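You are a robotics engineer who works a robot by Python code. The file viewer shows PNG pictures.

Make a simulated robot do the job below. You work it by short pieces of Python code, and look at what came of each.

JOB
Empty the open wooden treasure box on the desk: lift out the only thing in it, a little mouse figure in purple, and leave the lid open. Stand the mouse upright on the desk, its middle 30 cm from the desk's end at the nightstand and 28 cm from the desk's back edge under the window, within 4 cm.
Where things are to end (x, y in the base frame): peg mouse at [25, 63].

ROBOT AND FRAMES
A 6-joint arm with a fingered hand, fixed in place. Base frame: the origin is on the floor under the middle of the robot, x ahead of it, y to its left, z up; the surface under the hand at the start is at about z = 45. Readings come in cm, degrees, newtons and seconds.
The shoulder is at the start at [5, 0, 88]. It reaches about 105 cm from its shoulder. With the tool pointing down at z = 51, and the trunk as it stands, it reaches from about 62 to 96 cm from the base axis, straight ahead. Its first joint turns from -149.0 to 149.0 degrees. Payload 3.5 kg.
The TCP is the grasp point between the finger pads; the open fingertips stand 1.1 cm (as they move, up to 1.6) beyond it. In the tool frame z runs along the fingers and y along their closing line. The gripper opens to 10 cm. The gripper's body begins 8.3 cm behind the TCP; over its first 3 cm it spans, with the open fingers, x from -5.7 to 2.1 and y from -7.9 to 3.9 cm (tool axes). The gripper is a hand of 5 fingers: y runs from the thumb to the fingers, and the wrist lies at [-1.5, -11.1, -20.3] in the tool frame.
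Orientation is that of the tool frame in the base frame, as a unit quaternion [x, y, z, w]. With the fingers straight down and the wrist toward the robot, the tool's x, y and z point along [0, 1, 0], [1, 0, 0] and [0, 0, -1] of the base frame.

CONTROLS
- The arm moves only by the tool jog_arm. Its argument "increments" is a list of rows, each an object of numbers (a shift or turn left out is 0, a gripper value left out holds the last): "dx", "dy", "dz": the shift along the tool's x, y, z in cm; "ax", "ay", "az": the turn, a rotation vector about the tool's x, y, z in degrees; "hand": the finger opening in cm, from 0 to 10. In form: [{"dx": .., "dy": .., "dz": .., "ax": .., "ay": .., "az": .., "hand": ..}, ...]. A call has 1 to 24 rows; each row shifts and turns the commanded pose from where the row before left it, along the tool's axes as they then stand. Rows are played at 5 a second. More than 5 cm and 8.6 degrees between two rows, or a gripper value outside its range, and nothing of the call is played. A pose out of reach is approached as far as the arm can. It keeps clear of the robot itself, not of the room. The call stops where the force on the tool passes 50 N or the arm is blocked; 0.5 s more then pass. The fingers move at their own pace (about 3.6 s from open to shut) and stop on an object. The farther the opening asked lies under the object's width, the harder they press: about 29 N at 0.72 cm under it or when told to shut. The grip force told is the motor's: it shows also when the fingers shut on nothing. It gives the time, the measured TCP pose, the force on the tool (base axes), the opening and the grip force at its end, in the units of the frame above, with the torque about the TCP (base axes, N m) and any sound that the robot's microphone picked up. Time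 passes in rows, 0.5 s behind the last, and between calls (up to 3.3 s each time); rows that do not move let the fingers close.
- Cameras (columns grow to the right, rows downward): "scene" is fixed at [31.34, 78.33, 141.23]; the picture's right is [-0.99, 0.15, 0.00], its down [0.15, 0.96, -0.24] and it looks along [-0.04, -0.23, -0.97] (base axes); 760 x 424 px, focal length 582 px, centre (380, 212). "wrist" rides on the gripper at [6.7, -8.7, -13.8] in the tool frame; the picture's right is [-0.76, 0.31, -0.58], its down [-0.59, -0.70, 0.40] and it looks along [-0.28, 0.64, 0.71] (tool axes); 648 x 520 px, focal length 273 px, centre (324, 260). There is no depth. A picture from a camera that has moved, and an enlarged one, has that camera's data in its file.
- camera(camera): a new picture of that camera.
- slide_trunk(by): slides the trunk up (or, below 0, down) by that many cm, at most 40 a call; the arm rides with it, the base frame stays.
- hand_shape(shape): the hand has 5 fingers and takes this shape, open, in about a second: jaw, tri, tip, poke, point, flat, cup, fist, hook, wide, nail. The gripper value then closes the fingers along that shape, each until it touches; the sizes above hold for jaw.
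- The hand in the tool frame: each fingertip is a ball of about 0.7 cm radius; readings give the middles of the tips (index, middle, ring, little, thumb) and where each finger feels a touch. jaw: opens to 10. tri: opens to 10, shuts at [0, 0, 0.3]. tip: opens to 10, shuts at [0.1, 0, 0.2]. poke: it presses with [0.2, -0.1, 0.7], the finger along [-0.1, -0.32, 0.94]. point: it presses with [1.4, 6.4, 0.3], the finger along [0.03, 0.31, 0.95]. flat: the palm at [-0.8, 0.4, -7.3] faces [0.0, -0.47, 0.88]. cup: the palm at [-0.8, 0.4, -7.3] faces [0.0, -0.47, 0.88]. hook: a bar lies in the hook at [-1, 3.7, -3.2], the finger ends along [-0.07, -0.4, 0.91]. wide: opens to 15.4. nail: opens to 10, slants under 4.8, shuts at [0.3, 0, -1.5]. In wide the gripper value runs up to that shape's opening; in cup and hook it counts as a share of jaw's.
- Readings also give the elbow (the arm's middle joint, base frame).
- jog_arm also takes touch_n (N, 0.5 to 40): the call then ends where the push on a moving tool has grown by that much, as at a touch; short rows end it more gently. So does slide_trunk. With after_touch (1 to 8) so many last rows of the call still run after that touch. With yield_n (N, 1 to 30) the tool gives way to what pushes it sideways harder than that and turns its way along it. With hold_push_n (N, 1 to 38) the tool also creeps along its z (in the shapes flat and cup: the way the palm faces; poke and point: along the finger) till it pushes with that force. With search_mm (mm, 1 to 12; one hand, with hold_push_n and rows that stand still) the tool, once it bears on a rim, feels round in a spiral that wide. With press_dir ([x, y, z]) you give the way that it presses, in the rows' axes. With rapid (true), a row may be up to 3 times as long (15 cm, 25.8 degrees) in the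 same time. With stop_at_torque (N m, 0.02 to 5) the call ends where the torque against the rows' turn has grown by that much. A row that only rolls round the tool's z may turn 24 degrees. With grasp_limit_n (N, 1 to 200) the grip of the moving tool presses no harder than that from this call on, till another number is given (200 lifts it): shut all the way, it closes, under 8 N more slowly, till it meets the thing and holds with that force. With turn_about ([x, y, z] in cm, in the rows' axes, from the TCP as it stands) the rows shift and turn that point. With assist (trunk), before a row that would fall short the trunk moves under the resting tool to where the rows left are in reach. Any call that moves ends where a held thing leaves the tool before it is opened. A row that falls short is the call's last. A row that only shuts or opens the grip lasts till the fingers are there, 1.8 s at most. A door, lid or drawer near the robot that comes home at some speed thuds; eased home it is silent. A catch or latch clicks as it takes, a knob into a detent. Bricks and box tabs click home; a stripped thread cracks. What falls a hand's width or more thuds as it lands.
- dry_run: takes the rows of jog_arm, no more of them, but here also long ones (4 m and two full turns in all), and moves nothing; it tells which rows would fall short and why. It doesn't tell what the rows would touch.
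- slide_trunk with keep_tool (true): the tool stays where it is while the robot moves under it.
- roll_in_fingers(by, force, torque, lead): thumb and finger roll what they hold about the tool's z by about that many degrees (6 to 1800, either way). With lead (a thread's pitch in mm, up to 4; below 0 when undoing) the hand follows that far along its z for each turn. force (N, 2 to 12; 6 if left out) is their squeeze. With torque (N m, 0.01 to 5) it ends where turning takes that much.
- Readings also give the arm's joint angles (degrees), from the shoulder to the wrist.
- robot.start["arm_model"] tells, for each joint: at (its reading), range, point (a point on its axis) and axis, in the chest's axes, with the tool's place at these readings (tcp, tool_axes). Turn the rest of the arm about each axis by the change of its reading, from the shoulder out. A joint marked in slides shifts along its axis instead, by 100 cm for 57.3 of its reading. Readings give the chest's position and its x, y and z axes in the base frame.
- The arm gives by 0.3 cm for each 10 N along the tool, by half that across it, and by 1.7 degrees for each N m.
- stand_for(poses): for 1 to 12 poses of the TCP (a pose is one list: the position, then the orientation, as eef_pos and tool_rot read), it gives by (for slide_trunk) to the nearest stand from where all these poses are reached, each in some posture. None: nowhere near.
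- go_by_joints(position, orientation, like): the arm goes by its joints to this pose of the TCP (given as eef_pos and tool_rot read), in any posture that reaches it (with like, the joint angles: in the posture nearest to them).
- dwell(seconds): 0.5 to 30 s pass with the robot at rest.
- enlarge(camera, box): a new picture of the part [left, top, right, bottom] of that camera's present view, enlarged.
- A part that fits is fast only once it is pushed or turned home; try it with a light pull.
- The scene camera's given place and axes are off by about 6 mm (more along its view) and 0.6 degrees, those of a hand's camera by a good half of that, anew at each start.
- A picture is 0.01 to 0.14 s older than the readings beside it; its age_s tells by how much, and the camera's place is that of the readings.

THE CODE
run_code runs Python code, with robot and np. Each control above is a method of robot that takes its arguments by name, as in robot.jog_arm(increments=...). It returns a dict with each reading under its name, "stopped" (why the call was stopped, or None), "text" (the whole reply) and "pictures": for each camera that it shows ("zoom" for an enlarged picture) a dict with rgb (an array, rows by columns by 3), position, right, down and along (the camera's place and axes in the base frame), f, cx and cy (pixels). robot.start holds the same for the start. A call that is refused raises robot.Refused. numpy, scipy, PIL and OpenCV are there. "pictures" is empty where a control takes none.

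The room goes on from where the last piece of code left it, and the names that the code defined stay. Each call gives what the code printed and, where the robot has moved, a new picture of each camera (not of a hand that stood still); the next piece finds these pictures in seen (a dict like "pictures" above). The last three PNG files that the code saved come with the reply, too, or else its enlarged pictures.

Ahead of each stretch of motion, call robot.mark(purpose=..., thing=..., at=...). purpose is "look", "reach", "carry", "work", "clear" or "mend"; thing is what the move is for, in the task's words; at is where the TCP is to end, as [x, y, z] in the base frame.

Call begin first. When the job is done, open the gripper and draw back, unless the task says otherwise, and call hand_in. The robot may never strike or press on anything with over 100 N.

Request:
begin()

```text
The code runs in /workdir/runs/start0.
t: 0.0
eef_pos: [8.02, 52.51, 74.35]
tool_rot: [0.707, 0.707, -0.001, 0.001]
force: [0.3, 0.4, -0.3]
wrist_torque: [0.02, -0.04, 0.0]
opening: 10.01
finger_force: 0.1
shape: jaw
fingertips: [[0.63, 5.57, 0.06], [-1.09, 5.78, 0.38], [-2.8, 5.71, 0.05], [-4.33, 5.3, -2.1], [-0.03, -5.76, 0.28]]
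joint angles: [-99.0, 97.5, 0.0, 2.2, -37.3, -101.3, 92.7]
elbow: [-1.23, 40.96, 93.79]
trunk travel left (down, up): [-37.5, 33.5]
chest position: [-0.03, 0.15, 87.78]
chest axes: [[1.0, 0.0, 0.0004], [0.0, 1.0, -0.0024], [-0.0004, 0.0024, 1.0]]
at 0 s; pictures: scene, wrist
```

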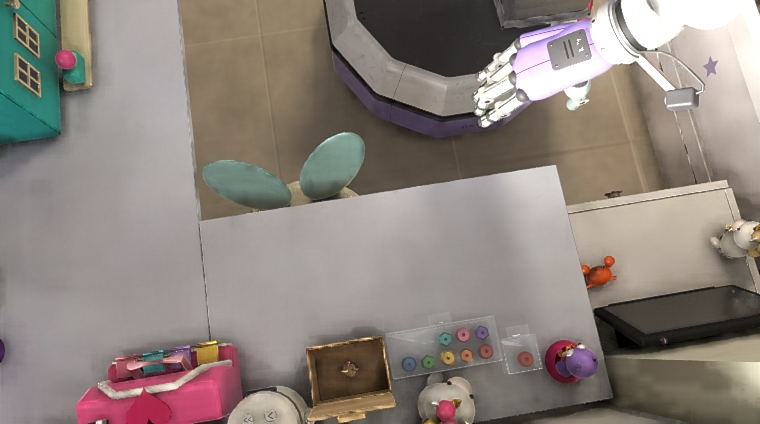

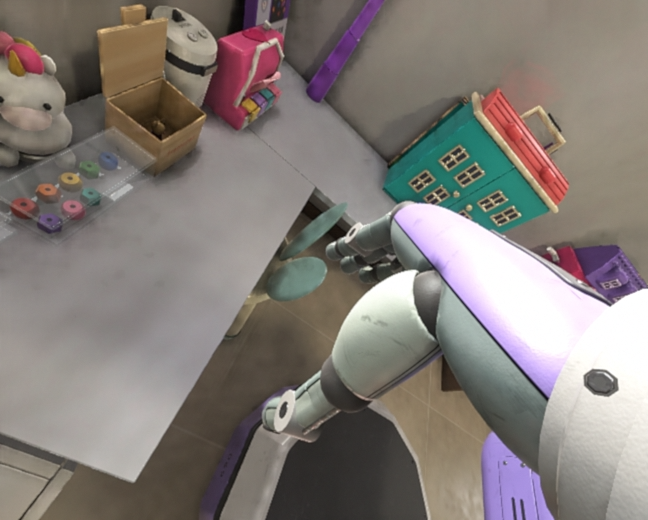

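```python
s=robot.start
for k,v in s.items():
    if k not in('pictures','text'): print(k,v)
for c,p in s['pictures'].items():
    print(c,{k:v for k,v in p.items() if k!='rgb'})
z1=robot.enlarge(camera='scene',box=[290,325,410,424])
z2=robot.enlarge(camera='wrist',box=[85,0,225,185])
for z in(z1,z2):
    print({k:v for k,v in z['pictures']['zoom'].items() if k!='rgb'},z['pictures']['zoom']['rgb'].shape)
```

```text
stopped None
t 0.0
eef_pos [8.02, 52.51, 74.35]
tool_rot [0.707, 0.707, -0.001, 0.001]
force [0.3, 0.4, -0.3]
wrist_torque [0.02, -0.04, 0.0]
opening 10.01
finger_force 0.1
shape jaw
fingertips [[0.63, 5.57, 0.06], [-1.09, 5.78, 0.38], [-2.8, 5.71, 0.05], [-4.33, 5.3, -2.1], [-0.03, -5.76, 0.28]]
joint angles [-99.0, 97.5, 0.0, 2.2, -37.3, -101.3, 92.7]
elbow [-1.23, 40.96, 93.79]
trunk travel left (down, up) [-37.5, 33.5]
chest position [-0.03, 0.15, 87.78]
chest axes [[1.0, 0.0, 0.0004], [0.0, 1.0, -0.0024], [-0.0004, 0.0024, 1.0]]
arm_model {'at': [-99.0, 97.52, 0.0, 2.24, -37.33, -101.35, 92.69], 'range': [[-147.0, 147.0], [38.0, 138.0], [0.0, 0.0], [0.0, 19.0], [-164.0, 164.0], [-115.0, 115.0], [-172.0, 172.0]], 'point': [[5.03, -0.18, -12.99], [5.03, -0.21, 0.01], [-0.55, 35.03, 4.81], [-1.47, 40.81, 5.6], [-1.47, 40.81, 5.6], [-3.02, 50.6, 6.93], [0.89, 50.62, 1.74]], 'axis': [[-0.0004, 0.0024, -1.0], [0.9877, 0.1565, 0.0], [0.0, 0.0, 0.0], [-0.1551, 0.9789, 0.1333], [-0.1551, 0.9789, 0.1333], [0.798, 0.0446, 0.601], [0.6015, 0.0031, -0.7989]], 'slides': [False, False, False, True, False, False, False], 'tcp': [8.09, 52.18, -13.36], 'tool_axes': [[0.0, 1.0, 0.0038], [1.0, 0.0, -0.0004], [-0.0004, 0.0038, -1.0]]}
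scene {'position': array([ 31.34,  78.33, 141.23]), 'right': array([-0.988 ,  0.1546,  0.    ]), 'down': array([ 0.1503,  0.9603, -0.2351]), 'along': array([-0.0364, -0.2322, -0.972 ]), 'f': 582.5, 'cx': 380.0, 'cy': 212.0, 'age_s': 0.055}
wrist {'position': array([-0.78, 59.28, 87.85]), 'right': array([ 0.3065, -0.7568,  0.5774]), 'down': array([-0.7018, -0.5895, -0.4001]), 'along': array([ 0.6432, -0.2825, -0.7117]), 'f': 273.0, 'cx': 324.0, 'cy': 260.0, 'age_s': 0.048}
{'position': array([ 31.34,  78.33, 141.23]), 'right': array([-0.988 ,  0.1546,  0.    ]), 'down': array([ 0.1503,  0.9603, -0.2351]), 'along': array([-0.0364, -0.2322, -0.972 ]), 'f': 2494.6, 'cx': 508.5, 'cy': -484.0, 'age_s': 0.055} (424, 760, 3)
{'position': array([-0.78, 59.28, 87.85]), 'right': array([ 0.3065, -0.7568,  0.5774]), 'down': array([-0.7018, -0.5895, -0.4001]), 'along': array([ 0.6432, -0.2825, -0.7117]), 'f': 767.3, 'cx': 799.0, 'cy': 730.8, 'age_s': 0.048} (520, 648, 3)
at 0 s; pictures: 002_zoom.png, 003_zoom.png
```

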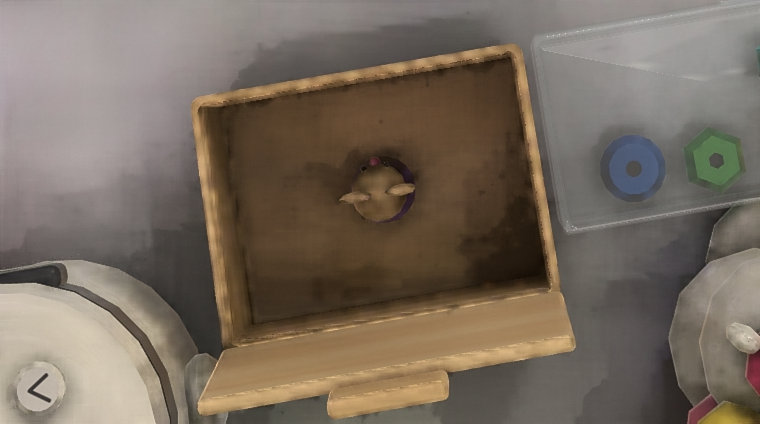

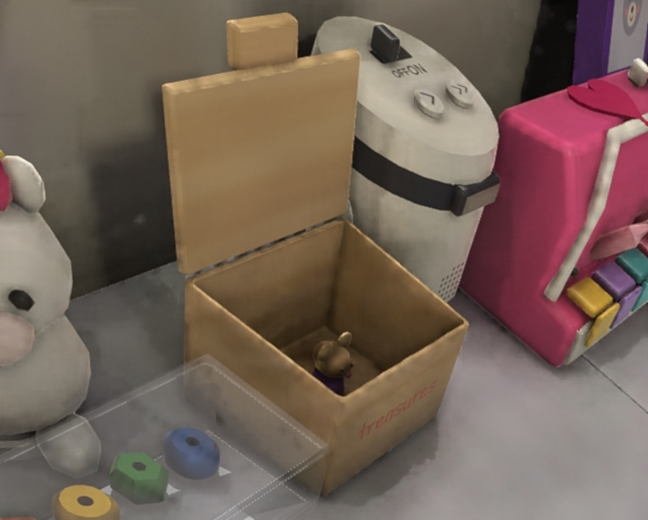

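```python
from scipy.spatial.transform import Rotation as R
from PIL import Image
import cv2
def ray(p,u,v):
    d=p['along']+(u-p['cx'])/p['f']*p['right']+(v-p['cy'])/p['f']*p['down']
    return np.array(p['position'],float),d/np.linalg.norm(d)
def atz(p,u,v,z):
    o,d=ray(p,u,v); return o+d*(z-o[2])/d[2]
def tri(*obs):
    A=np.zeros((3,3));b=np.zeros(3);rs=[]
    for p,u,v in obs:
        o,d=ray(p,u,v);M=np.eye(3)-np.outer(d,d);A+=M;b+=M@o;rs.append((o,M))
    x=np.linalg.solve(A,b)
    return x.round(2),[round(float(np.linalg.norm(M@(x-o))),2) for o,M in rs]
def proj(p,X):
    d=np.array(X,float)-p['position'];z=d@p['along']
    return np.array([p['cx']+p['f']*(d@p['right'])/z,p['cy']+p['f']*(d@p['down'])/z])
S=z1['pictures']['zoom'];W=z2['pictures']['zoom']
S0=s['pictures']['scene'];W0=s['pictures']['wrist']
print('front +x',tri((S,194,98),(W,468,324)))
print('front -x',tri((S,521,44),(W,343,404)))
print('back -x',tri((S,559,290),(W,186,279)))
print('back +x',tri((S,222,346),(W,346,217)))
print('lid top -x',tri((S,576,345),(W,165,89)))
print('lid top +x',tri((S,198,408),(W,360,53)))
print('head',tri((S,377,195),(W,332,358)))
print('nose',tri((S,375,161),(W,349,376)))
print('ear+x',tri((S,352,198),(W,345,339)))
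print('desk corner',tri((S0,556,166),(W0,134,482)))
print('desk inner',tri((S0,201,221),(W0,315,187)))
z3=robot.enlarge(camera='scene',box=[325,350,375,385])
z4=robot.enlarge(camera='wrist',box=[135,105,185,150])
```

```text
front +x (array([41.94, 76.2 , 51.76]), [0.31, 0.31])
front -x (array([30.37, 76.11, 51.77]), [0.28, 0.28])
back -x (array([30.31, 84.48, 52.16]), [0.34, 0.34])
back +x (array([41.96, 84.52, 52.02]), [0.33, 0.33])
lid top -x (array([30.19, 85.48, 60.88]), [0.23, 0.23])
lid top +x (array([41.94, 85.46, 60.86]), [0.15, 0.15])
head (array([36.29, 80.5 , 47.66]), [0.32, 0.32])
nose (array([36.21, 79.3 , 47.4 ]), [0.31, 0.31])
ear+x (array([37.12, 80.45, 48.79]), [0.33, 0.33])
desk corner (array([-5.2 , 51.27, 41.13]), [0.4, 0.4])
desk inner (array([58.46, 51.86, 42.91]), [0.22, 0.22])
at 0 s; pictures: 004_zoom.png, 005_zoom.png
```

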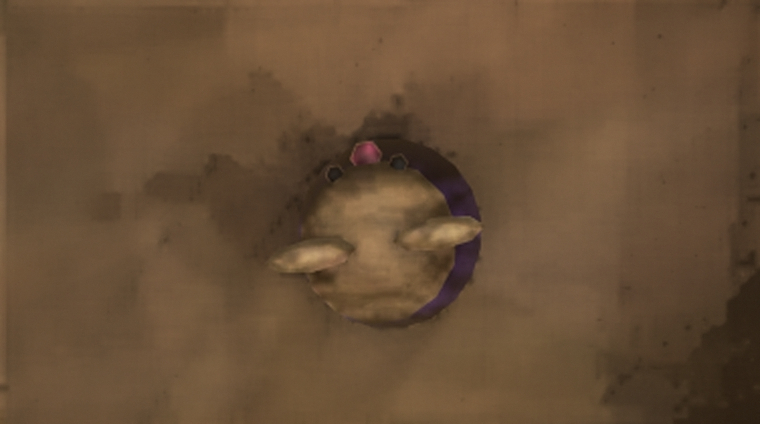

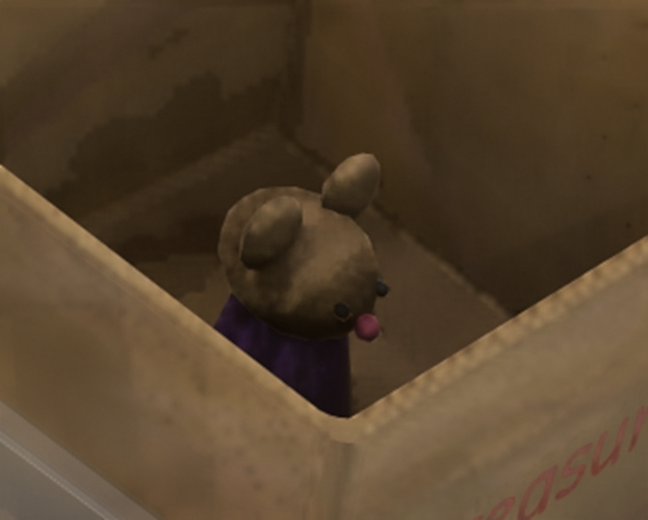

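```python
za=robot.enlarge(camera='scene',box=[460,0,710,140])
zb=robot.enlarge(camera='scene',box=[460,50,587,135])
zc=robot.enlarge(camera='wrist',box=[240,180,580,460])
```

```text
at 0 s; pictures: 006_zoom.png, 007_zoom.png, 008_zoom.png
```

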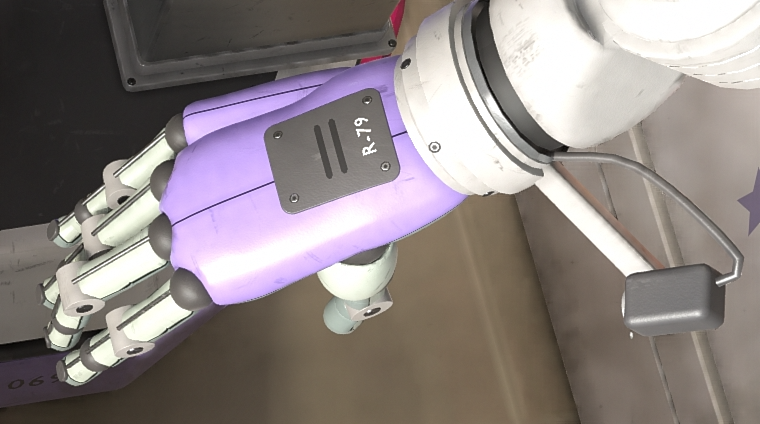

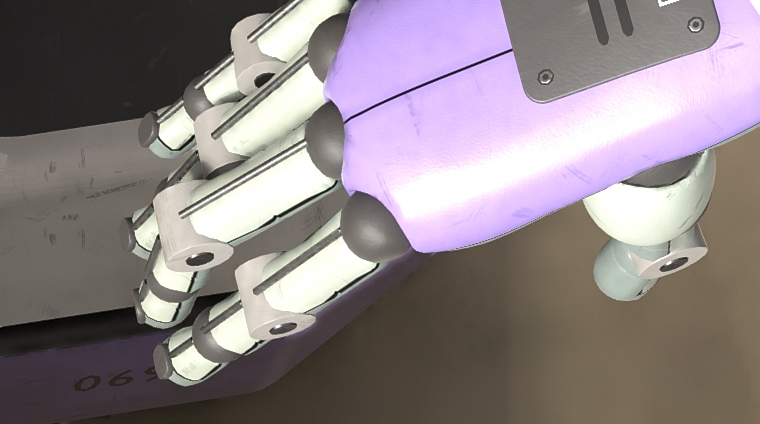

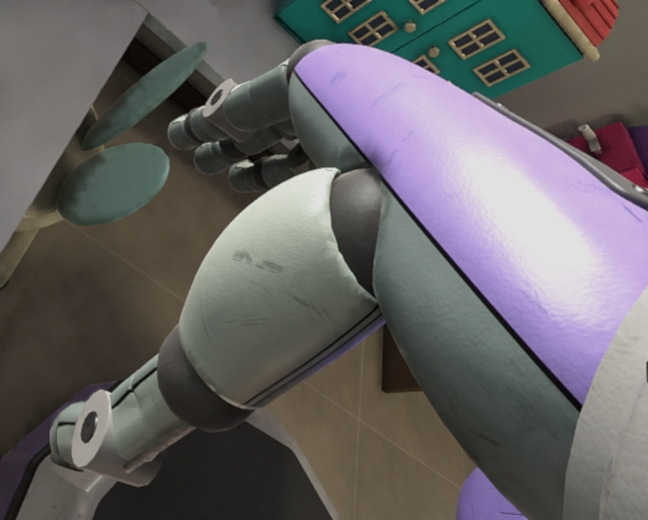

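```python
def pose(r):
    return np.array(r['eef_pos'],float),R.from_quat(r['tool_rot']).as_matrix()
def t2b(r,X):
    p,M=pose(r);return p+np.array(X,float)@M.T
def b2t(r,X):
    p,M=pose(r);return (np.array(X,float)-p)@M
A=za['pictures']['zoom'];B=zb['pictures']['zoom'];C=zc['pictures']['zoom']
for f in s['fingertips']:
    X=t2b(s,f);print(f,proj(B,X).round(),proj(C,X).round())
for nm,b,c in [('idx tip',(184,366),(183,132)),('idx PIP side',(284,328),(216,96)),('idx MCP',(376,227),(312,66)),('mid tip',(158,306),(211,158)),('thumb IP side',(676,264),(90,428))]:
    X,e=tri((B,*b),(C,*c));print(nm,b2t(s,X).round(2),e)
print('cam',proj(A,W0['position']))
zd=robot.enlarge(camera='wrist',box=[60,400,200,512])
ze=robot.enlarge(camera='wrist',box=[240,110,380,250])
zf=robot.enlarge(camera='scene',box=[380,300,640,424])
```

```text
[0.63, 5.57, 0.06] [218. 357.] [194. 123.]
[-1.09, 5.78, 0.38] [194. 299.] [221. 148.]
[-2.8, 5.71, 0.05] [185. 230.] [255. 169.]
[-4.33, 5.3, -2.1] [205. 132.] [318. 179.]
[-0.03, -5.76, 0.28] [658. 270.] [ 95. 422.]
idx tip [0.31 6.12 1.39] [0.06, 0.06]
idx PIP side [ 1.29  4.6  -2.58] [0.13, 0.13]
idx MCP [ 0.81  3.3  -6.71] [0.13, 0.13]
mid tip [-1.58  6.34  1.81] [0.01, 0.01]
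thumb IP side [ 0.16 -6.03 -0.16] [0.09, 0.09]
cam [642.64864992 317.65374495]
at 0 s; pictures: 009_zoom.png, 010_zoom.png, 011_zoom.png
```

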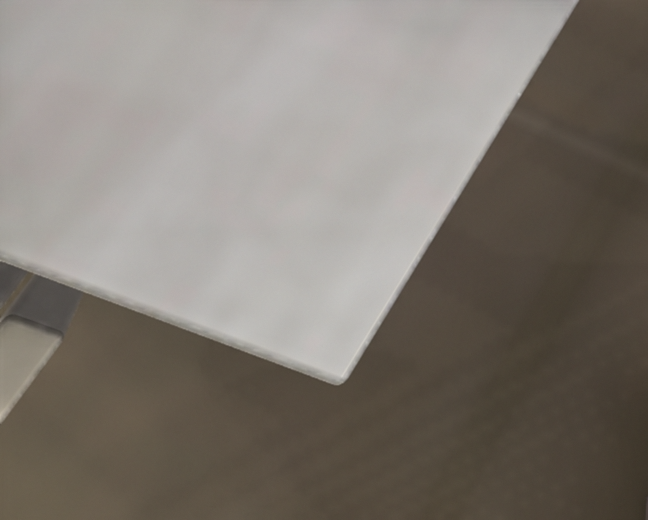

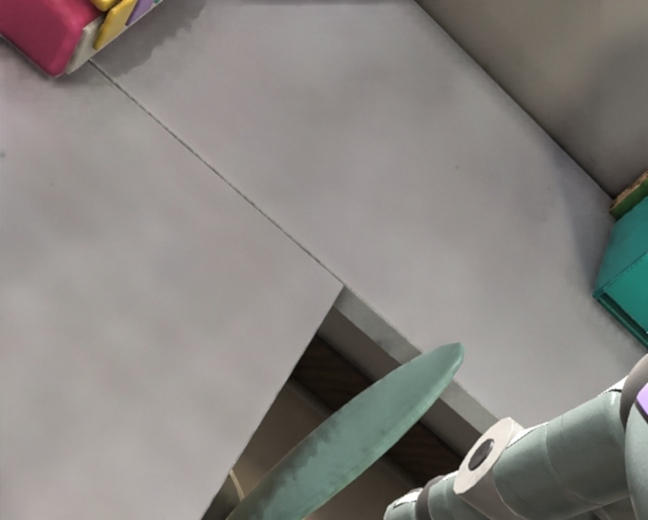

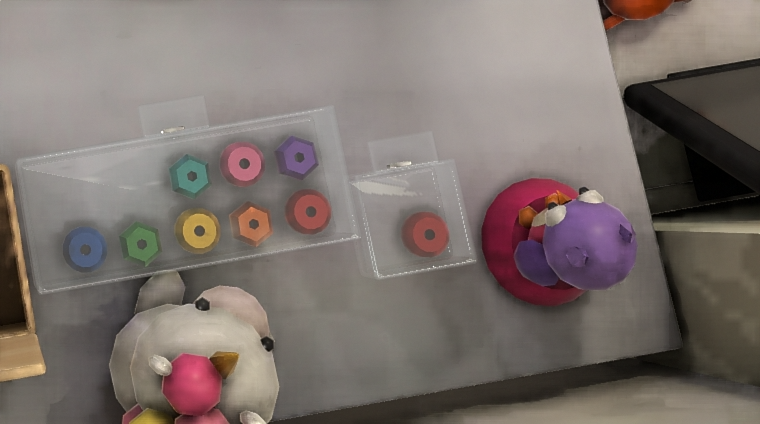

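```python
robot.mark(purpose='reach',thing='peg mouse',at=[35.7,80.4,48])
r=robot.hand_shape(shape='tri');print(r['text'])
r_tri=r
zb2=robot.enlarge(camera='scene',box=[460,50,587,135])
zc2=robot.enlarge(camera='wrist',box=[240,180,580,460])
```

```text
t: 0.9
eef_pos: [7.97, 52.49, 74.38]
tool_rot: [0.707, 0.707, -0.001, 0.001]
force: [-0.8, -0.1, -0.1]
wrist_torque: [-0.03, 0.02, 0.03]
opening: 9.98
finger_force: 0.0
shape: tri
fingertips: [[0.9, 5.44, 0.1], [-0.92, 5.72, 0.48], [-2.39, -1.52, -3.5], [-3.5, -1.29, -4.1], [-0.03, -5.76, 0.28]]
joint angles: [-99.1, 97.6, 0.0, 2.2, -37.4, -101.5, 92.7]
elbow: [-1.37, 41.1, 93.48]
trunk travel left (down, up): [-37.5, 33.5]
chest position: [-0.03, 0.15, 87.78]
chest axes: [[1.0, 0.0, 0.0004], [0.0, 1.0, -0.0024], [-0.0004, 0.0024, 1.0]]
at 1 s; pictures: scene, wrist, 013_zoom.png, 014_zoom.png
```

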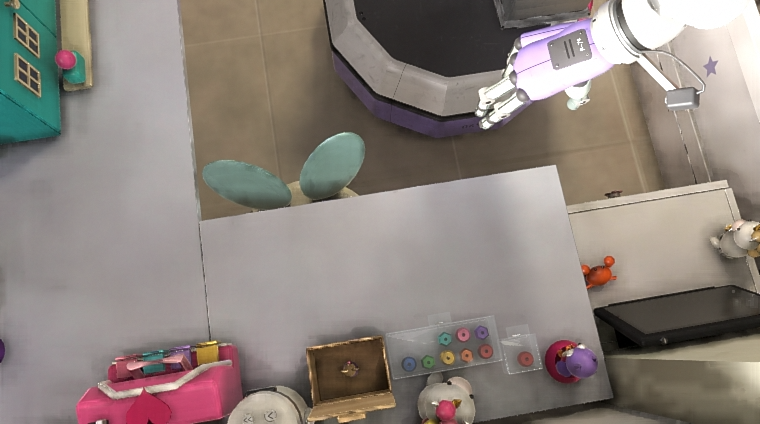

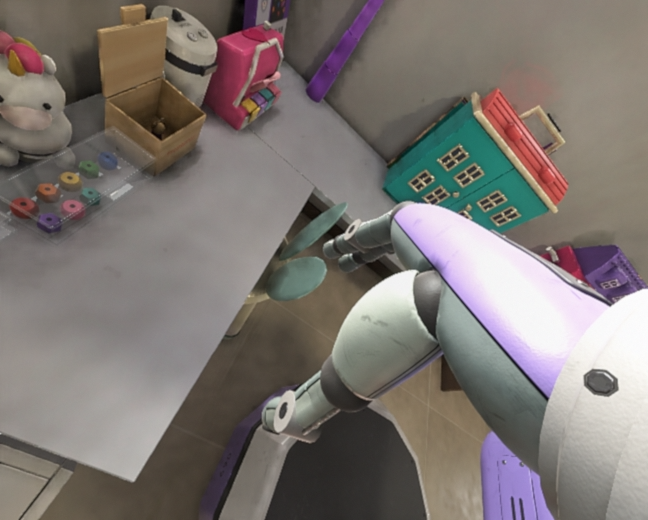

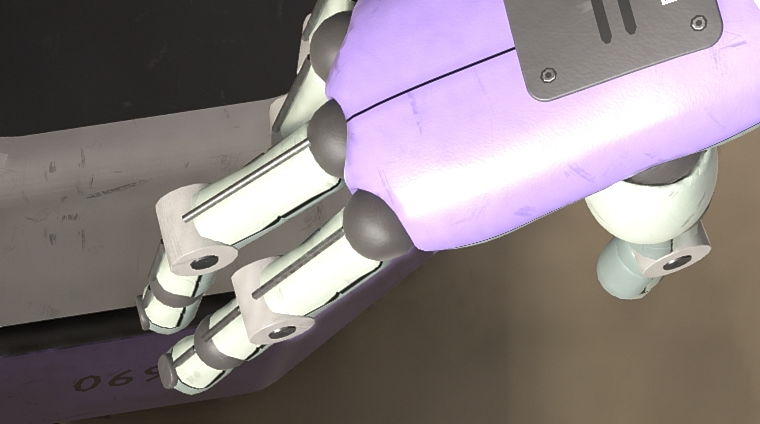

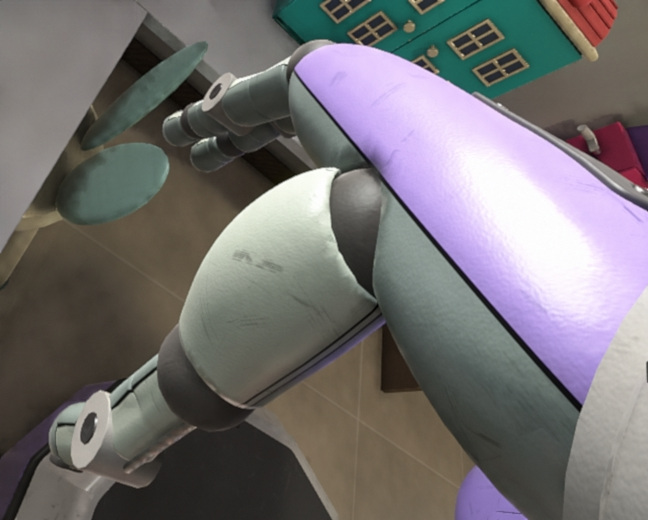

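```python
from scipy.optimize import least_squares
D=zd['pictures']['zoom'];E=ze['pictures']['zoom'];F=zf['pictures']['zoom']
Z3=z3['pictures']['zoom'];Z4=z4['pictures']['zoom']
B2=zb2['pictures']['zoom'];C2=zc2['pictures']['zoom']
g1=robot.enlarge(camera='scene',box=[170,190,290,257])['pictures']['zoom']
g2=robot.enlarge(camera='scene',box=[490,140,610,207])['pictures']['zoom']
g3=robot.enlarge(camera='wrist',box=[0,0,260,250])['pictures']['zoom']
```

```text
at 1 s; pictures: 016_zoom.png, 017_zoom.png, 018_zoom.png
```

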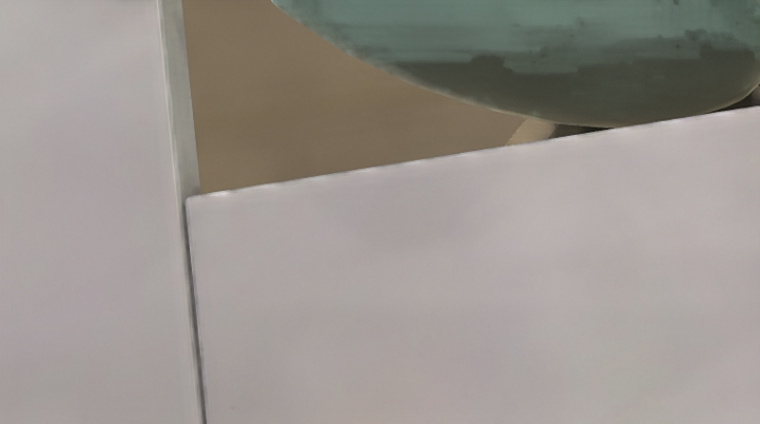

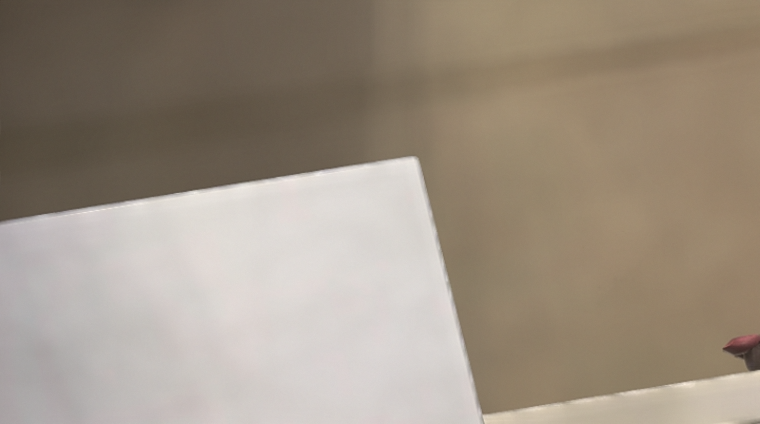

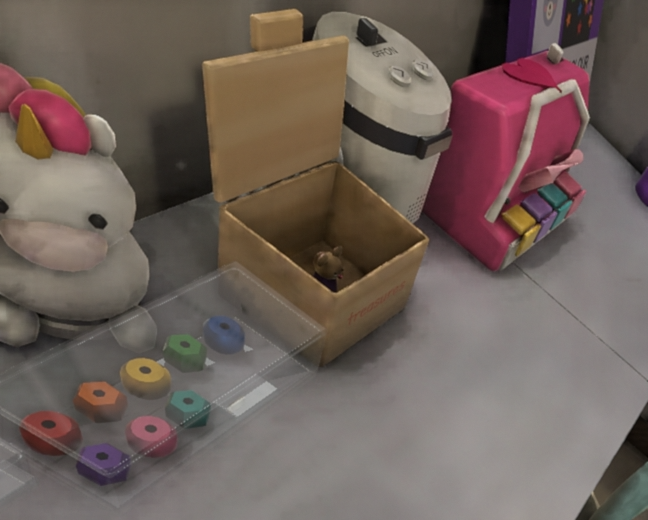

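```python
def is_scene(p): return p['position'][2]>130
def corr(p,x):
    q=dict(p);k=x[:6] if is_scene(p) else x[6:12]
    M=np.stack([p['right'],p['down'],p['along']],1)
    q['position']=p['position']+M@k[:3]
    M2=M@R.from_rotvec(np.radians(k[3:])).as_matrix()
    q['right'],q['down'],q['along']=M2.T
    return q
obs={
'fpx':[(S,194,98),(W,468,324)],'fmx':[(S,521,44),(W,343,404)],'bmx':[(S,559,290),(W,186,279)],'bpx':[(S,222,346),(W,346,217)],
'lmx':[(S,576,345),(W,165,89)],'lpx':[(S,198,408),(W,360,53)],
'head':[(Z3,379,245),(Z4,299,262)],'nose':[(Z3,366,154),(Z4,368,327)],'eyep':[(Z3,334,173),(Z4,381,289)],'eyem':[(Z3,399,162),(Z4,342,312)],
'earp':[(Z3,311,255),(Z4,352,186)],'earm':[(Z3,441,234),(Z4,271,233)],
'dc':[(g2,417,156),(D,342,381)],'di':[(g1,186,198),(E,343,286)],
'blue':[(F,86,249),(g3,225,328)],'green':[(F,141,244),(g3,185,346)],'yellow':[(F,199,231),(g3,146,370)],'orange':[(F,253,224),(g3,99,393)],'red':[(F,311,211),(g3,48,425)],
'teal':[(F,191,175),(g3,188,402)],'pink':[(F,244,163),(g3,151,429)],'purple':[(F,299,157),(g3,102,457)],
'horn':[(F,237,358),(g3,24,104)],'ueye':[(F,202,304),(g3,98,221)],'uear':[(F,160,366),(g3,100,132)],
}
known=[(t2b(s,s['fingertips'][0]),B,188,364),(t2b(s,s['fingertips'][0]),C,188,130),
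(t2b(s,s['fingertips'][1]),B,162,305),(t2b(s,s['fingertips'][1]),C,214,156),
(t2b(s,s['fingertips'][2]),B,151,236),(t2b(s,s['fingertips'][2]),C,248,176),
(t2b(s,s['fingertips'][3]),B,171,136),(t2b(s,s['fingertips'][4]),B,622,274)]
def ba(obs,known,extra=None,show=True):
    names=list(obs);X0=np.array([tri(*obs[n])[0] for n in names])
    def res(x):
        P=dict(zip(names,x[12:].reshape(-1,3)));o=[]
        o+=list(x[:12]/np.array([.4,.4,.7,.4,.4,.4,.22,.22,.35,.22,.22,.22]))
        for n in names:
            for p,u,v in obs[n]:
                sg=p['f']/(582 if is_scene(p) else 273)*.5
                o+=list((proj(corr(p,x),P[n])-[u,v])/sg)
        for X,p,u,v in known:
            sg=p['f']*.2/np.linalg.norm(X-p['position'])
            o+=list((proj(corr(p,x),X)-[u,v])/sg)
        o.append((P['dc'][2]-P['di'][2])/.1)
        for n in('fmx','bmx','bpx'):o.append((P[n][2]-P['fpx'][2])/.15)
        if extra:o+=extra(P,x)
        return np.array(o)
    f=least_squares(res,np.r_[np.zeros(12),X0.ravel()],loss='soft_l1')
    P=dict(zip(names,f.x[12:].reshape(-1,3)))
    sd=np.sqrt(np.diag(np.linalg.inv(f.jac.T@f.jac)))[12:].reshape(-1,3)
    if show:
        print(f.x[:12].round(2),f.cost)
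        for n,d in zip(names,sd):print(n,P[n].round(2),d.round(2))
    return f.x[:12],P
cx,P=ba(obs,known,lambda P,x:[(P['dc'][2]-45)/1.0])
zd_=P['dc'][2]
print('desk back corner',atz(corr(F,cx),682,349,zd_))
o,d=ray(corr(W,cx),326,497)
for z in(44,44.5,45):print(o+d*(z-o[2])/d[2])
```

```text
[ 0.09 -0.39  0.02 -0.2   0.51  0.24  0.12 -0.18 -0.27  0.13  0.43 -0.28] 8.479983291720348
fpx [41.12 75.97 52.9 ] [0.33 0.28 0.37]
fmx [29.73 75.9  52.84] [0.26 0.25 0.36]
bmx [29.77 84.24 52.97] [0.28 0.31 0.37]
bpx [41.26 84.23 52.94] [0.35 0.34 0.39]
lmx [29.69 85.24 61.54] [0.27 0.3  0.31]
lpx [41.28 85.18 61.59] [0.33 0.33 0.34]
head [35.51 80.2  48.74] [0.31 0.3  0.42]
nose [35.51 79.08 48.57] [0.31 0.3  0.42]
eyep [35.93 79.24 48.94] [0.31 0.3  0.42]
eyem [35.1  79.24 48.94] [0.31 0.3  0.42]
earp [36.32 80.16 49.83] [0.31 0.3  0.41]
earm [34.68 80.16 49.75] [0.3  0.3  0.41]
dc [-4.85 51.9  44.66] [0.24 0.23 0.51]
di [57.24 52.09 44.64] [0.46 0.31 0.5 ]
blue [26.26 80.82 46.85] [0.27 0.29 0.43]
green [23.26 81.07 46.8 ] [0.26 0.29 0.43]
yellow [20.1  80.87 46.96] [0.25 0.29 0.42]
orange [17.13 81.01 46.96] [0.25 0.28 0.42]
red [13.91 80.85 46.95] [0.24 0.28 0.42]
teal [19.92 77.97 46.9 ] [0.24 0.27 0.42]
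pink [16.99 77.78 46.96] [0.23 0.26 0.42]
purple [13.97 77.94 46.91] [0.23 0.26 0.42]
horn [21.   86.25 60.26] [0.24 0.3  0.31]
ueye [21.54 84.07 55.34] [0.25 0.29 0.34]
uear [24.34 86.25 57.98] [0.26 0.3  0.33]
desk back corner [-4.97546062 91.31825477 44.65957122]
[30.61817703 76.08571141 44.        ]
[30.26268914 75.89655678 44.5       ]
[29.90720125 75.70740215 45.        ]
at 1 s; pictures: none, as the robot has not moved
```

```python
Bc,Cc,Ac=corr(B2,cx),corr(C2,cx),corr(A,cx)
for nm,b,c in [('idx tip',(190,372),(183,128)),('idx PIP side',(286,333),(214,91)),('idx MCP',(379,225),(314,66)),('mid tip',(165,310),(210,155)),('thumb IP side',(680,262),(90,428))]:
    X,e=tri((Bc,*b),(Cc,*c));print(nm,b2t(r_tri,X).round(2),e)
def onx(r,p,u,v,x,ax=0):
    o,d=ray(p,u,v);pp,M=pose(r);o=b2t(r,o);d=d@M;t=(x-o[ax])/d[ax];return (o+t*d).round(2),round(t,2)
for x in(-0.5,0,0.5,1):
    print(x,'base',onx(r_tri,Cc,372,232,x),'mcp',onx(r_tri,Cc,213,376,x),'ip',onx(r_tri,Cc,118,440,x),'mid meta',onx(r_tri,Cc,275,300,x))
print(Cc['f'])
for z in(-7,-7.5,-8):
    print(z,[onx(r_tri,Bc,u,v,z,2)[0] for u,v in[(379,225),(345,137),(345,48)]],onx(s,Ac,183,132,z-.5,2)[0])
for z in(-3.5,-4):
    print('ring PIP',onx(r_tri,Bc,272,120,z,2)[0],'little',onx(r_tri,Bc,299,40,z-1,2)[0])
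for z in(-13,-16):
    print('camera corners',[onx(s,Ac,u,v,z,2)[0] for u,v in[(624,274),(715,263),(724,327),(628,337),(745,260)]])
```

```text
idx tip [0.86 5.55 0.17] [0.08, 0.08]
idx PIP side [ 1.76  4.13 -3.53] [0.08, 0.08]
idx MCP [ 1.11  2.78 -7.49] [0.12, 0.12]
mid tip [-0.99  5.73  0.56] [0.07, 0.07]
thumb IP side [ 0.79 -6.22 -1.76] [0.05, 0.05]
-0.5 base (array([-0.5 , -1.85, -8.19]), np.float64(11.59)) mcp (array([-0.5 , -4.54, -4.09]), np.float64(12.93)) ip (array([-0.5 , -5.95, -0.83]), np.float64(15.21)) mid meta (array([-0.5 , -2.91, -5.67]), np.float64(12.47))
0 base (array([ 0.  , -2.32, -8.57]), np.float64(10.8)) mcp (array([ 0.  , -4.84, -4.75]), np.float64(12.05)) ip (array([ 0.  , -6.14, -1.71]), np.float64(14.17)) mid meta (array([ 0.  , -3.31, -6.23]), np.float64(11.62))
0.5 base (array([ 0.5 , -2.8 , -8.96]), np.float64(10.01)) mcp (array([ 0.5 , -5.13, -5.42]), np.float64(11.17)) ip (array([ 0.5 , -6.34, -2.6 ]), np.float64(13.14)) mid meta (array([ 0.5 , -3.71, -6.79]), np.float64(10.77))
1 base (array([ 1.  , -3.27, -9.34]), np.float64(9.22)) mcp (array([ 1.  , -5.42, -6.08]), np.float64(10.28)) ip (array([ 1.  , -6.53, -3.49]), np.float64(12.1)) mid meta (array([ 1.  , -4.11, -7.34]), np.float64(9.92))
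507.0
-7 [array([ 0.78,  2.57, -7.  ]), array([-1.43,  2.86, -7.  ]), array([-3.57,  2.39, -7.  ])] [-5.24  1.69 -7.5 ]
-7.5 [array([ 0.98,  2.74, -7.5 ]), array([-1.21,  3.03, -7.5 ]), array([-3.33,  2.57, -7.5 ])] [-4.99  1.87 -8.  ]
-8 [array([ 1.19,  2.91, -8.  ]), array([-0.98,  3.2 , -8.  ]), array([-3.09,  2.74, -8.  ])] [-4.73  2.05 -8.5 ]
ring PIP [-3.69  3.3  -3.5 ] little [-5.15  2.56 -4.5 ]
ring PIP [-3.46  3.46 -4.  ] little [-4.9   2.72 -5.  ]
camera corners [array([  4.96,  -9.71, -13.  ]), array([  5.05, -12.82, -13.  ]), array([  7.31, -12.47, -13.  ]), array([  7.15,  -9.23, -13.  ]), array([  5.1 , -13.85, -13.  ])]
camera corners [array([  6.08,  -7.88, -16.  ]), array([  6.17, -10.82, -16.  ]), array([  8.3 , -10.49, -16.  ]), array([  8.16,  -7.43, -16.  ]), array([  6.22, -11.79, -16.  ])]
at 1 s; pictures: none, as the robot has not moved
```

```python
from scipy.optimize import brentq
def chain(base,tip,L,k,sign):
    base=np.array(base,float);tip=np.array(tip,float);d=tip[1:]-base[1:];n=np.linalg.norm(d)
    def pts(q):
        a=np.cumsum([0,q*sign,q*k*sign]);return np.cumsum(np.c_[np.cos(a),np.sin(a)]*np.array(L)[:,None],0)
    q=0 if n>=sum(L) else brentq(lambda q:np.linalg.norm(pts(q)[-1])-n,0,1.7)
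    p=pts(q);a=np.arctan2(d[1],d[0])-np.arctan2(p[-1,1],p[-1,0])
    p=p@np.array([[np.cos(a),np.sin(a)],[-np.sin(a),np.cos(a)]])+base[1:]
    x=base[0]+(tip[0]-base[0])*np.cumsum(L)/sum(L)
    return np.vstack([base,np.c_[x,p]])
def caps(J,rs,n=6):
    o=[]
    for i in range(len(J)-1):
        for t in np.linspace(0,1,n):o.append(np.r_[np.array(J[i])*(1-t)+np.array(J[i+1])*t,rs[i]*(1-t)+rs[i+1]*t])
    return np.array(o)
def hand(op):
    h=op/2
    H={}
    H['index']=caps(chain([1.1,2.8,-7.6],[.9,h+.6,.2],[4.3,2.4,1.6],.7,1),[1.05,.9,.78,.7])
    H['middle']=caps(chain([-1.05,3.1,-7.85],[-.92,h+.7,.4],[4.55,2.6,1.7],.7,1),[1.05,.9,.78,.7])
    H['ring']=caps([(-3.1,2.7,-8),(-2.9,2.5,-3.6),(-2.6,.1,-2.9),(-2.39,-1.52,-3.5)],[1,.9,.78,.7])
    H['little']=caps([(-4.8,2,-8.2),(-4.3,1.9,-4.5),(-3.9,0,-3.7),(-3.5,-1.29,-4.1)],[.95,.8,.7,.65])
    T=chain([0,-2.3,-8.6],[0,-h-.77,.3],[4.6,3.2,2.0],1.5,-1)
    H['thumb']=np.vstack([caps(T,[1.3,1.2,1.0,.8]),np.r_[(T[0]+T[1])/2,1.9]])
    H['palm']=np.vstack([caps([(x,2,-8.2),(x*.7-.4,-5,-12)],[1.4,2.0]) for x in(.9,-.9,-2.7,-4.4)]+[caps([(-1.5,-6,-12.8),(-1.5,-11,-15.5),(-1.5,-11.1,-20.3)],[3.4,4,4.5])])
    H['cam']=caps([(6.9,-9.3,-14.5),(7,-10,-15.3),(2,-7.5,-13.5)],[2.2,2.2,.8])
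    return H
def sdbox(X,lo,hi):
    lo=np.array(lo);hi=np.array(hi);q=np.abs(X-(lo+hi)/2)-(hi-lo)/2
    return np.linalg.norm(np.maximum(q,0),axis=1)+np.minimum(q.max(1),0)
BX=dict(x0=29.75,x1=41.2,y0=75.93,y1=84.3,z=52.9,w=.42)
def world(X):
    b=BX;x0,x1,y0,y1,z,w=[b[k] for k in('x0','x1','y0','y1','z','w')]
    o={'front':sdbox(X,[x0,y0,44],[x1,y0+w,z]),'back':sdbox(X,[x0,y1-w,44],[x1,y1,z]),'-x':sdbox(X,[x0,y0,44],[x0+w,y1,z]),'+x':sdbox(X,[x1-w,y0,44],[x1,y1,z])}
    Y=X.copy();Y[:,1]-=(X[:,2]-z)*.085
    o['lid']=np.minimum(sdbox(Y,[x0,y1,z],[x1,y1+.6,z+8.7]),sdbox(Y,[(x0+x1)/2-1.9,y1,z],[(x0+x1)/2+1.9,y1+.9,z+10.8]))
    o['unicorn']=np.minimum(np.linalg.norm(X-[21,87.5,55],axis=1)-4.6,np.linalg.norm(X-[22,87.5,59],axis=1)-2.5)
    o['speaker']=sdbox(X,[42,82.5,44],[54,92,58])
    return o
def ori(th,tx=0,ty=0):
    M0=np.array([[0,1,0],[1,0,0],[0,0,-1.]])
    return R.from_rotvec(np.radians([tx,ty,0])).as_matrix()@R.from_euler('z',th,degrees=True).as_matrix()@M0
def clear(p,M,H,full=False):
    o=[]
    Sx=np.vstack(list(H.values()));lab=np.concatenate([[k]*len(v) for k,v in H.items()])
    w=world(p+Sx[:,:3]@M.T)
    if not full:return min((d-Sx[:,3]).min() for d in w.values())
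    for k2,d in w.items():
        d=d-Sx[:,3]
        for k in H:o.append((round(float(d[lab==k].min()),2),k,k2))
    return sorted(o)[:6]
H=hand(3.4)
print(chain([0,-2.3,-8.6],[0,-5.77,.3],[4.6,3.2,2.0],1.5,-1).round(1))
for zt in(48.7,48.35,47.9):
    out=[]
    for th in range(-30,330,10):
        best=max((clear(np.array([35.5,80.17,zt])-ori(th,tx,ty)@[0,0,.3],ori(th,tx,ty),H),tx,ty) for tx in range(-24,25,4) for ty in range(-24,25,4))
        out.append((th,round(float(best[0]),2),best[1],best[2]))
    print(zt,[o for o in out if o[1]>0])
```

```text
[[ 0.  -2.3 -8.6]
 [ 0.  -4.8 -4.7]
 [ 0.  -5.8 -1.7]
 [ 0.  -5.8  0.3]]
48.7 [(0, 0.01, -12, 0), (160, 0.01, 16, 0), (170, 0.21, 16, -4), (180, 0.07, 12, 0), (190, 0.13, 12, 0)]
48.35 [(170, 0.21, 16, -4), (180, 0.02, 20, 0), (190, 0.09, 12, 0)]
47.9 [(170, 0.18, 16, -4), (180, 0.02, 16, 0), (190, 0.08, 12, 0)]
at 1 s; pictures: none, as the robot has not moved
```

```python
from scipy.optimize import minimize
for op in(3.2,):
  H=hand(op)
  for zt in(48.75,48.3):
    print('op',op,'zt',zt)
    for th in list(range(-15,100,15))+list(range(135,230,15))+[270]:
        f=lambda t:-clear(np.array([35.5,80.17,zt])-ori(th,*t)@[0,0,.3],ori(th,*t),H)
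        b=min((minimize(f,t0,method='Nelder-Mead',options=dict(initial_simplex=np.array(t0)+np.array([[0,0],[5,0],[0,5]]),xatol=.2,fatol=.005)) for t0 in([0,0],[-10,0],[15,0],[0,15],[0,-15])),key=lambda r:r.fun)
        M=ori(th,*b.x)
        print(th,b.x.round(1),clear(np.array([35.5,80.17,zt])-M@[0,0,.3],M,H,True)[:4])
for th,tx in[(0,-12),(30,-8),(150,15),(165,15),(180,15),(195,15)]:
    q=R.from_matrix(ori(th,tx,0)).as_quat()
    print(th,robot.stand_for(poses=[[35.5,80.2,48.6,*q],[35.5,80.2,60,*q],[25,63,48.3,*q]])['text'])
```

```text
op 3.2 zt 48.75
-15 [-6.6  9.4] [(-0.1, 'little', 'front'), (-0.1, 'palm', 'lid'), (-0.08, 'index', '+x'), (-0.08, 'ring', 'front')]
0 [-11.    0.6] [(0.22, 'little', 'front'), (0.22, 'middle', '+x'), (0.22, 'palm', 'lid'), (0.23, 'thumb', '-x')]
15 [-9.   0.5] [(0.11, 'middle', '+x'), (0.12, 'cam', 'unicorn'), (0.12, 'little', 'front'), (0.18, 'index', 'back')]
30 [-2.4 -9.9] [(-0.1, 'index', 'back'), (-0.1, 'little', 'front'), (-0.09, 'thumb', '-x'), (0.32, 'index', 'lid')]
45 [  2.3 -21. ] [(-0.38, 'index', 'back'), (-0.38, 'thumb', 'front'), (-0.37, 'thumb', '-x'), (-0.2, 'little', 'front')]
60 [ 1.7 17.8] [(-0.86, 'little', '+x'), (-0.86, 'ring', '+x'), (-0.85, 'index', 'back'), (-0.85, 'thumb', 'front')]
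75 [ -7.6 -15.1] [(-1.0, 'index', 'back'), (-1.0, 'index', 'lid'), (-1.0, 'middle', 'back'), (-0.91, 'middle', 'lid')]
90 [-3.9 -9.7] [(-1.02, 'index', 'back'), (-1.02, 'thumb', 'front'), (-1.0, 'middle', 'lid'), (-0.99, 'middle', 'back')]
135 [ 6.  -5.4] [(-0.55, 'ring', 'back'), (-0.55, 'thumb', 'front'), (-0.46, 'palm', 'lid'), (-0.42, 'little', 'lid')]
150 [ 11.6 -12.2] [(-0.15, 'little', 'lid'), (-0.15, 'thumb', 'front'), (-0.1, 'index', '-x'), (-0.09, 'ring', 'back')]
165 [16.  -1.8] [(0.33, 'little', 'lid'), (0.33, 'thumb', 'front'), (0.35, 'thumb', '+x'), (0.41, 'index', '-x')]
180 [12.1 -1.1] [(0.23, 'middle', '-x'), (0.23, 'thumb', '+x'), (0.24, 'little', 'back'), (0.25, 'little', 'lid')]
195 [10.5  1.2] [(0.18, 'index', 'front'), (0.18, 'little', 'back'), (0.2, 'thumb', '+x'), (0.27, 'middle', '-x')]
210 [ 9.5 -7.4] [(-0.47, 'index', 'front'), (-0.47, 'palm', 'lid'), (-0.06, 'middle', '-x'), (0.18, 'ring', '-x')]
225 [24.  27.3] [(-0.92, 'index', 'front'), (-0.92, 'thumb', '+x'), (-0.91, 'middle', 'front'), (-0.61, 'palm', 'speaker')]
270 [19.5 19.2] [(-0.91, 'index', 'front'), (-0.91, 'middle', 'front'), (-0.88, 'ring', 'front'), (-0.79, 'palm', 'lid')]
op 3.2 zt 48.3
-15 [-7.6 -0.9] [(-0.36, 'little', 'front'), (-0.36, 'palm', 'lid'), (-0.07, 'palm', 'unicorn'), (0.02, 'ring', 'front')]
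0 [-11.5  -0.5] [(0.08, 'little', 'front'), (0.08, 'palm', 'lid'), (0.08, 'thumb', '-x'), (0.29, 'middle', '+x')]
15 [-9.2  1.8] [(0.03, 'middle', '+x'), (0.04, 'little', 'front'), (0.1, 'index', 'back'), (0.13, 'cam', 'unicorn')]
30 [-4.   8.6] [(-0.19, 'index', 'back'), (-0.19, 'little', 'front'), (-0.19, 'middle', '+x'), (-0.04, 'little', '+x')]
45 [  2.3 -18.2] [(-0.4, 'index', 'back'), (-0.4, 'little', 'front'), (-0.38, 'thumb', '-x'), (-0.38, 'thumb', 'front')]
60 [ 1.4 13.4] [(-0.87, 'index', 'back'), (-0.87, 'little', '+x'), (-0.87, 'thumb', 'front'), (-0.74, 'ring', '+x')]
75 [ -8.1 -15.5] [(-0.98, 'index', 'back'), (-0.98, 'index', 'lid'), (-0.97, 'middle', 'back'), (-0.87, 'middle', 'lid')]
90 [ -3.4 -14.3] [(-1.06, 'index', 'back'), (-1.06, 'thumb', 'front'), (-1.0, 'middle', 'back'), (-0.81, 'middle', 'lid')]
135 [  6.  -19.6] [(-0.58, 'ring', 'back'), (-0.58, 'thumb', 'front'), (-0.5, 'palm', 'lid'), (-0.45, 'index', '-x')]
150 [11.3  3.6] [(-0.23, 'little', 'lid'), (-0.23, 'thumb', 'front'), (-0.11, 'ring', 'back'), (-0.03, 'little', 'back')]
165 [16.  -3.6] [(0.28, 'little', 'lid'), (0.28, 'thumb', 'front'), (0.3, 'index', '-x'), (0.43, 'little', 'back')]
180 [14.2 -1.6] [(0.2, 'middle', '-x'), (0.2, 'thumb', '+x'), (0.24, 'little', 'back'), (0.42, 'little', 'lid')]
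195 [10.9  1.5] [(0.07, 'index', 'front'), (0.07, 'little', 'back'), (0.09, 'thumb', '+x'), (0.29, 'middle', '-x')]
210 [ 9.4 -7.7] [(-0.55, 'index', 'front'), (-0.55, 'palm', 'lid'), (-0.08, 'middle', '-x'), (0.1, 'little', '-x')]
225 [21.2 -9. ] [(-0.95, 'index', 'front'), (-0.84, 'middle', 'front'), (-0.58, 'little', '-x'), (-0.36, 'ring', '-x')]
270 [21.9 13.5] [(-0.97, 'index', 'front'), (-0.97, 'ring', 'front'), (-0.94, 'palm', 'lid'), (-0.92, 'middle', 'front')]
0 by: None
30 by: None
150 by: None
165 by: None
180 by: None
195 by: None
at 1 s; pictures: scene, wrist
```

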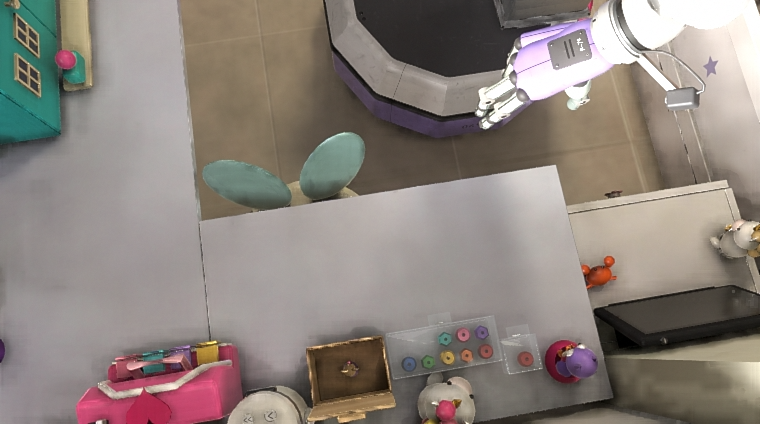

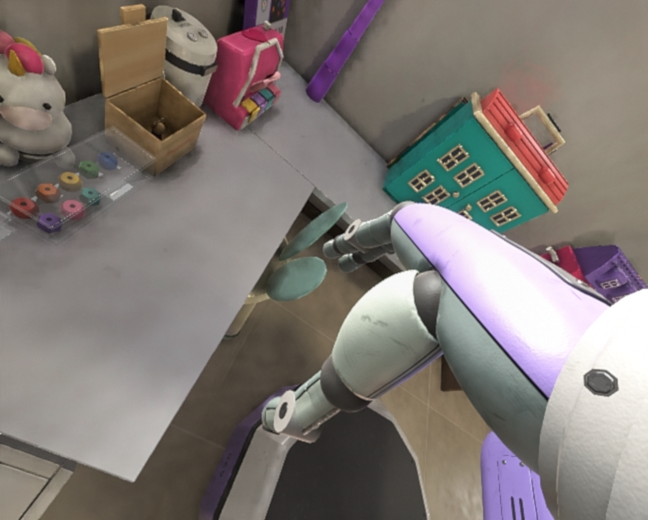

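```python
wr=np.array([-1.5,-11.1,-20.3])
def step(p0,M0,p1,M1,hand=None):
    d=M0.T@(np.array(p1,float)-p0);a=np.degrees(R.from_matrix(M0.T@M1).as_rotvec())
    row=dict(zip(('dx','dy','dz','ax','ay','az'),map(float,np.r_[d,a])))
    if hand is not None:row['hand']=float(hand)
    return row
p0,M0=pose(r)
for th,tx,ty in[(0,0,0),(15,-9,0),(20,-5,0),(30,-8,0),(30,-3,-10),(30,0,0),(45,2,-20),(90,0,0),(150,15,-10)]:
    M=ori(th,tx,ty);p=np.array([35.5,80.2,48.8]);w=p+M@wr
    q=R.from_matrix(M).as_quat()
    print(th,tx,ty,w.round(1),np.hypot(w[0]-5,w[1]).round(1),robot.stand_for(poses=[[*map(float,p),*map(float,q)]])['text'])
    print('   ',robot.dry_run(increments=[step(p0,M0,p,M)])['text'])
```

```text
0 0 0 [24.4 78.7 69.1] 81.1 by: None
    would fall short: row 1 (row 1: joint 3 at its end (1 is at the shoulder); short by 1.8 cm and 0.0 degrees; the last pose is in reach with the trunk moved by -10.0 cm; with assist the robot looks for a place from which the rows are in reach)
fingertips at the last pose, as now bent (base frame): [[41.1, 81.1, 48.9], [41.3, 79.3, 48.5], [34.1, 77.8, 52.4], [34.2, 76.7, 53.0], [29.8, 80.2, 48.6]]
15 -9 0 [25.2 79.1 69.5] 81.6 by: None
    would fall short: row 1 (row 1: joint 3 at its end (1 is at the shoulder); short by 2.3 cm and 1.0 degrees; the last pose is in reach with the trunk moved by -15.0 cm; with assist the robot looks for a place from which the rows are in reach)
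fingertips at the last pose, as now bent (base frame): [[40.7, 82.5, 48.5], [41.3, 80.8, 48.4], [34.8, 78.1, 52.7], [35.2, 77.2, 53.5], [30.0, 78.7, 48.8]]
20 -5 0 [25.6 76.8 69.5] 79.5 by: None
    every row is in reach
fingertips at the last pose, as now bent (base frame): [[40.5, 83.0, 48.6], [41.3, 81.3, 48.4], [35.0, 77.8, 52.6], [35.5, 76.8, 53.3], [30.1, 78.2, 48.7]]
30 -8 0 [26.6 76.2 69.9] 79.3 by: None
    every row is in reach
fingertips at the last pose, as now bent (base frame): [[39.9, 83.7, 48.4], [41.0, 82.2, 48.2], [35.5, 77.9, 52.7], [36.1, 77.1, 53.4], [30.6, 77.3, 49.0]]
30 -3 -10 [23.2 74.4 67.6] 76.6 by: -20.0
    every row is in reach
fingertips at the last pose, as now bent (base frame): [[39.9, 83.8, 49.4], [41.0, 82.3, 49.3], [34.9, 77.6, 52.4], [35.4, 76.7, 53.2], [30.7, 77.3, 47.8]]
30 0 0 [26.6 73.4 69.1] 76.5 by: -10.0
    every row is in reach
fingertips at the last pose, as now bent (base frame): [[39.9, 83.8, 48.9], [41.0, 82.3, 48.5], [35.5, 77.4, 52.4], [36.1, 76.5, 53.0], [30.6, 77.3, 48.6]]
45 2 -20 [22.2 70.6 65.2] 72.7 by: -20.0
    every row is in reach
fingertips at the last pose, as now bent (base frame): [[38.6, 84.7, 50.2], [40.1, 83.6, 50.2], [35.0, 77.4, 52.3], [35.6, 76.6, 53.1], [31.9, 76.2, 47.0]]
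90 0 0 [37.  69.1 69.1] 76.1 by: -10.0
    every row is in reach
fingertips at the last pose, as now bent (base frame): [[34.7, 85.7, 48.9], [36.5, 85.9, 48.5], [38.0, 78.7, 52.4], [39.1, 78.8, 53.0], [35.6, 74.4, 48.6]]
150 15 -10 [42.3 70.6 68.8] 79.9 by: None
    would fall short: row 1 (row 1: joint 3 at its end (1 is at the shoulder); short by 0.5 cm and 1.0 degrees; the last pose is in reach with the trunk moved by -5.0 cm; with assist the robot looks for a place from which the rows are in reach)
fingertips at the last pose, as now bent (base frame): [[30.4, 82.3, 48.5], [31.2, 84.0, 48.7], [37.4, 80.6, 53.0], [37.8, 81.4, 53.9], [40.7, 77.4, 48.7]]
at 1 s; pictures: scene, wrist
```

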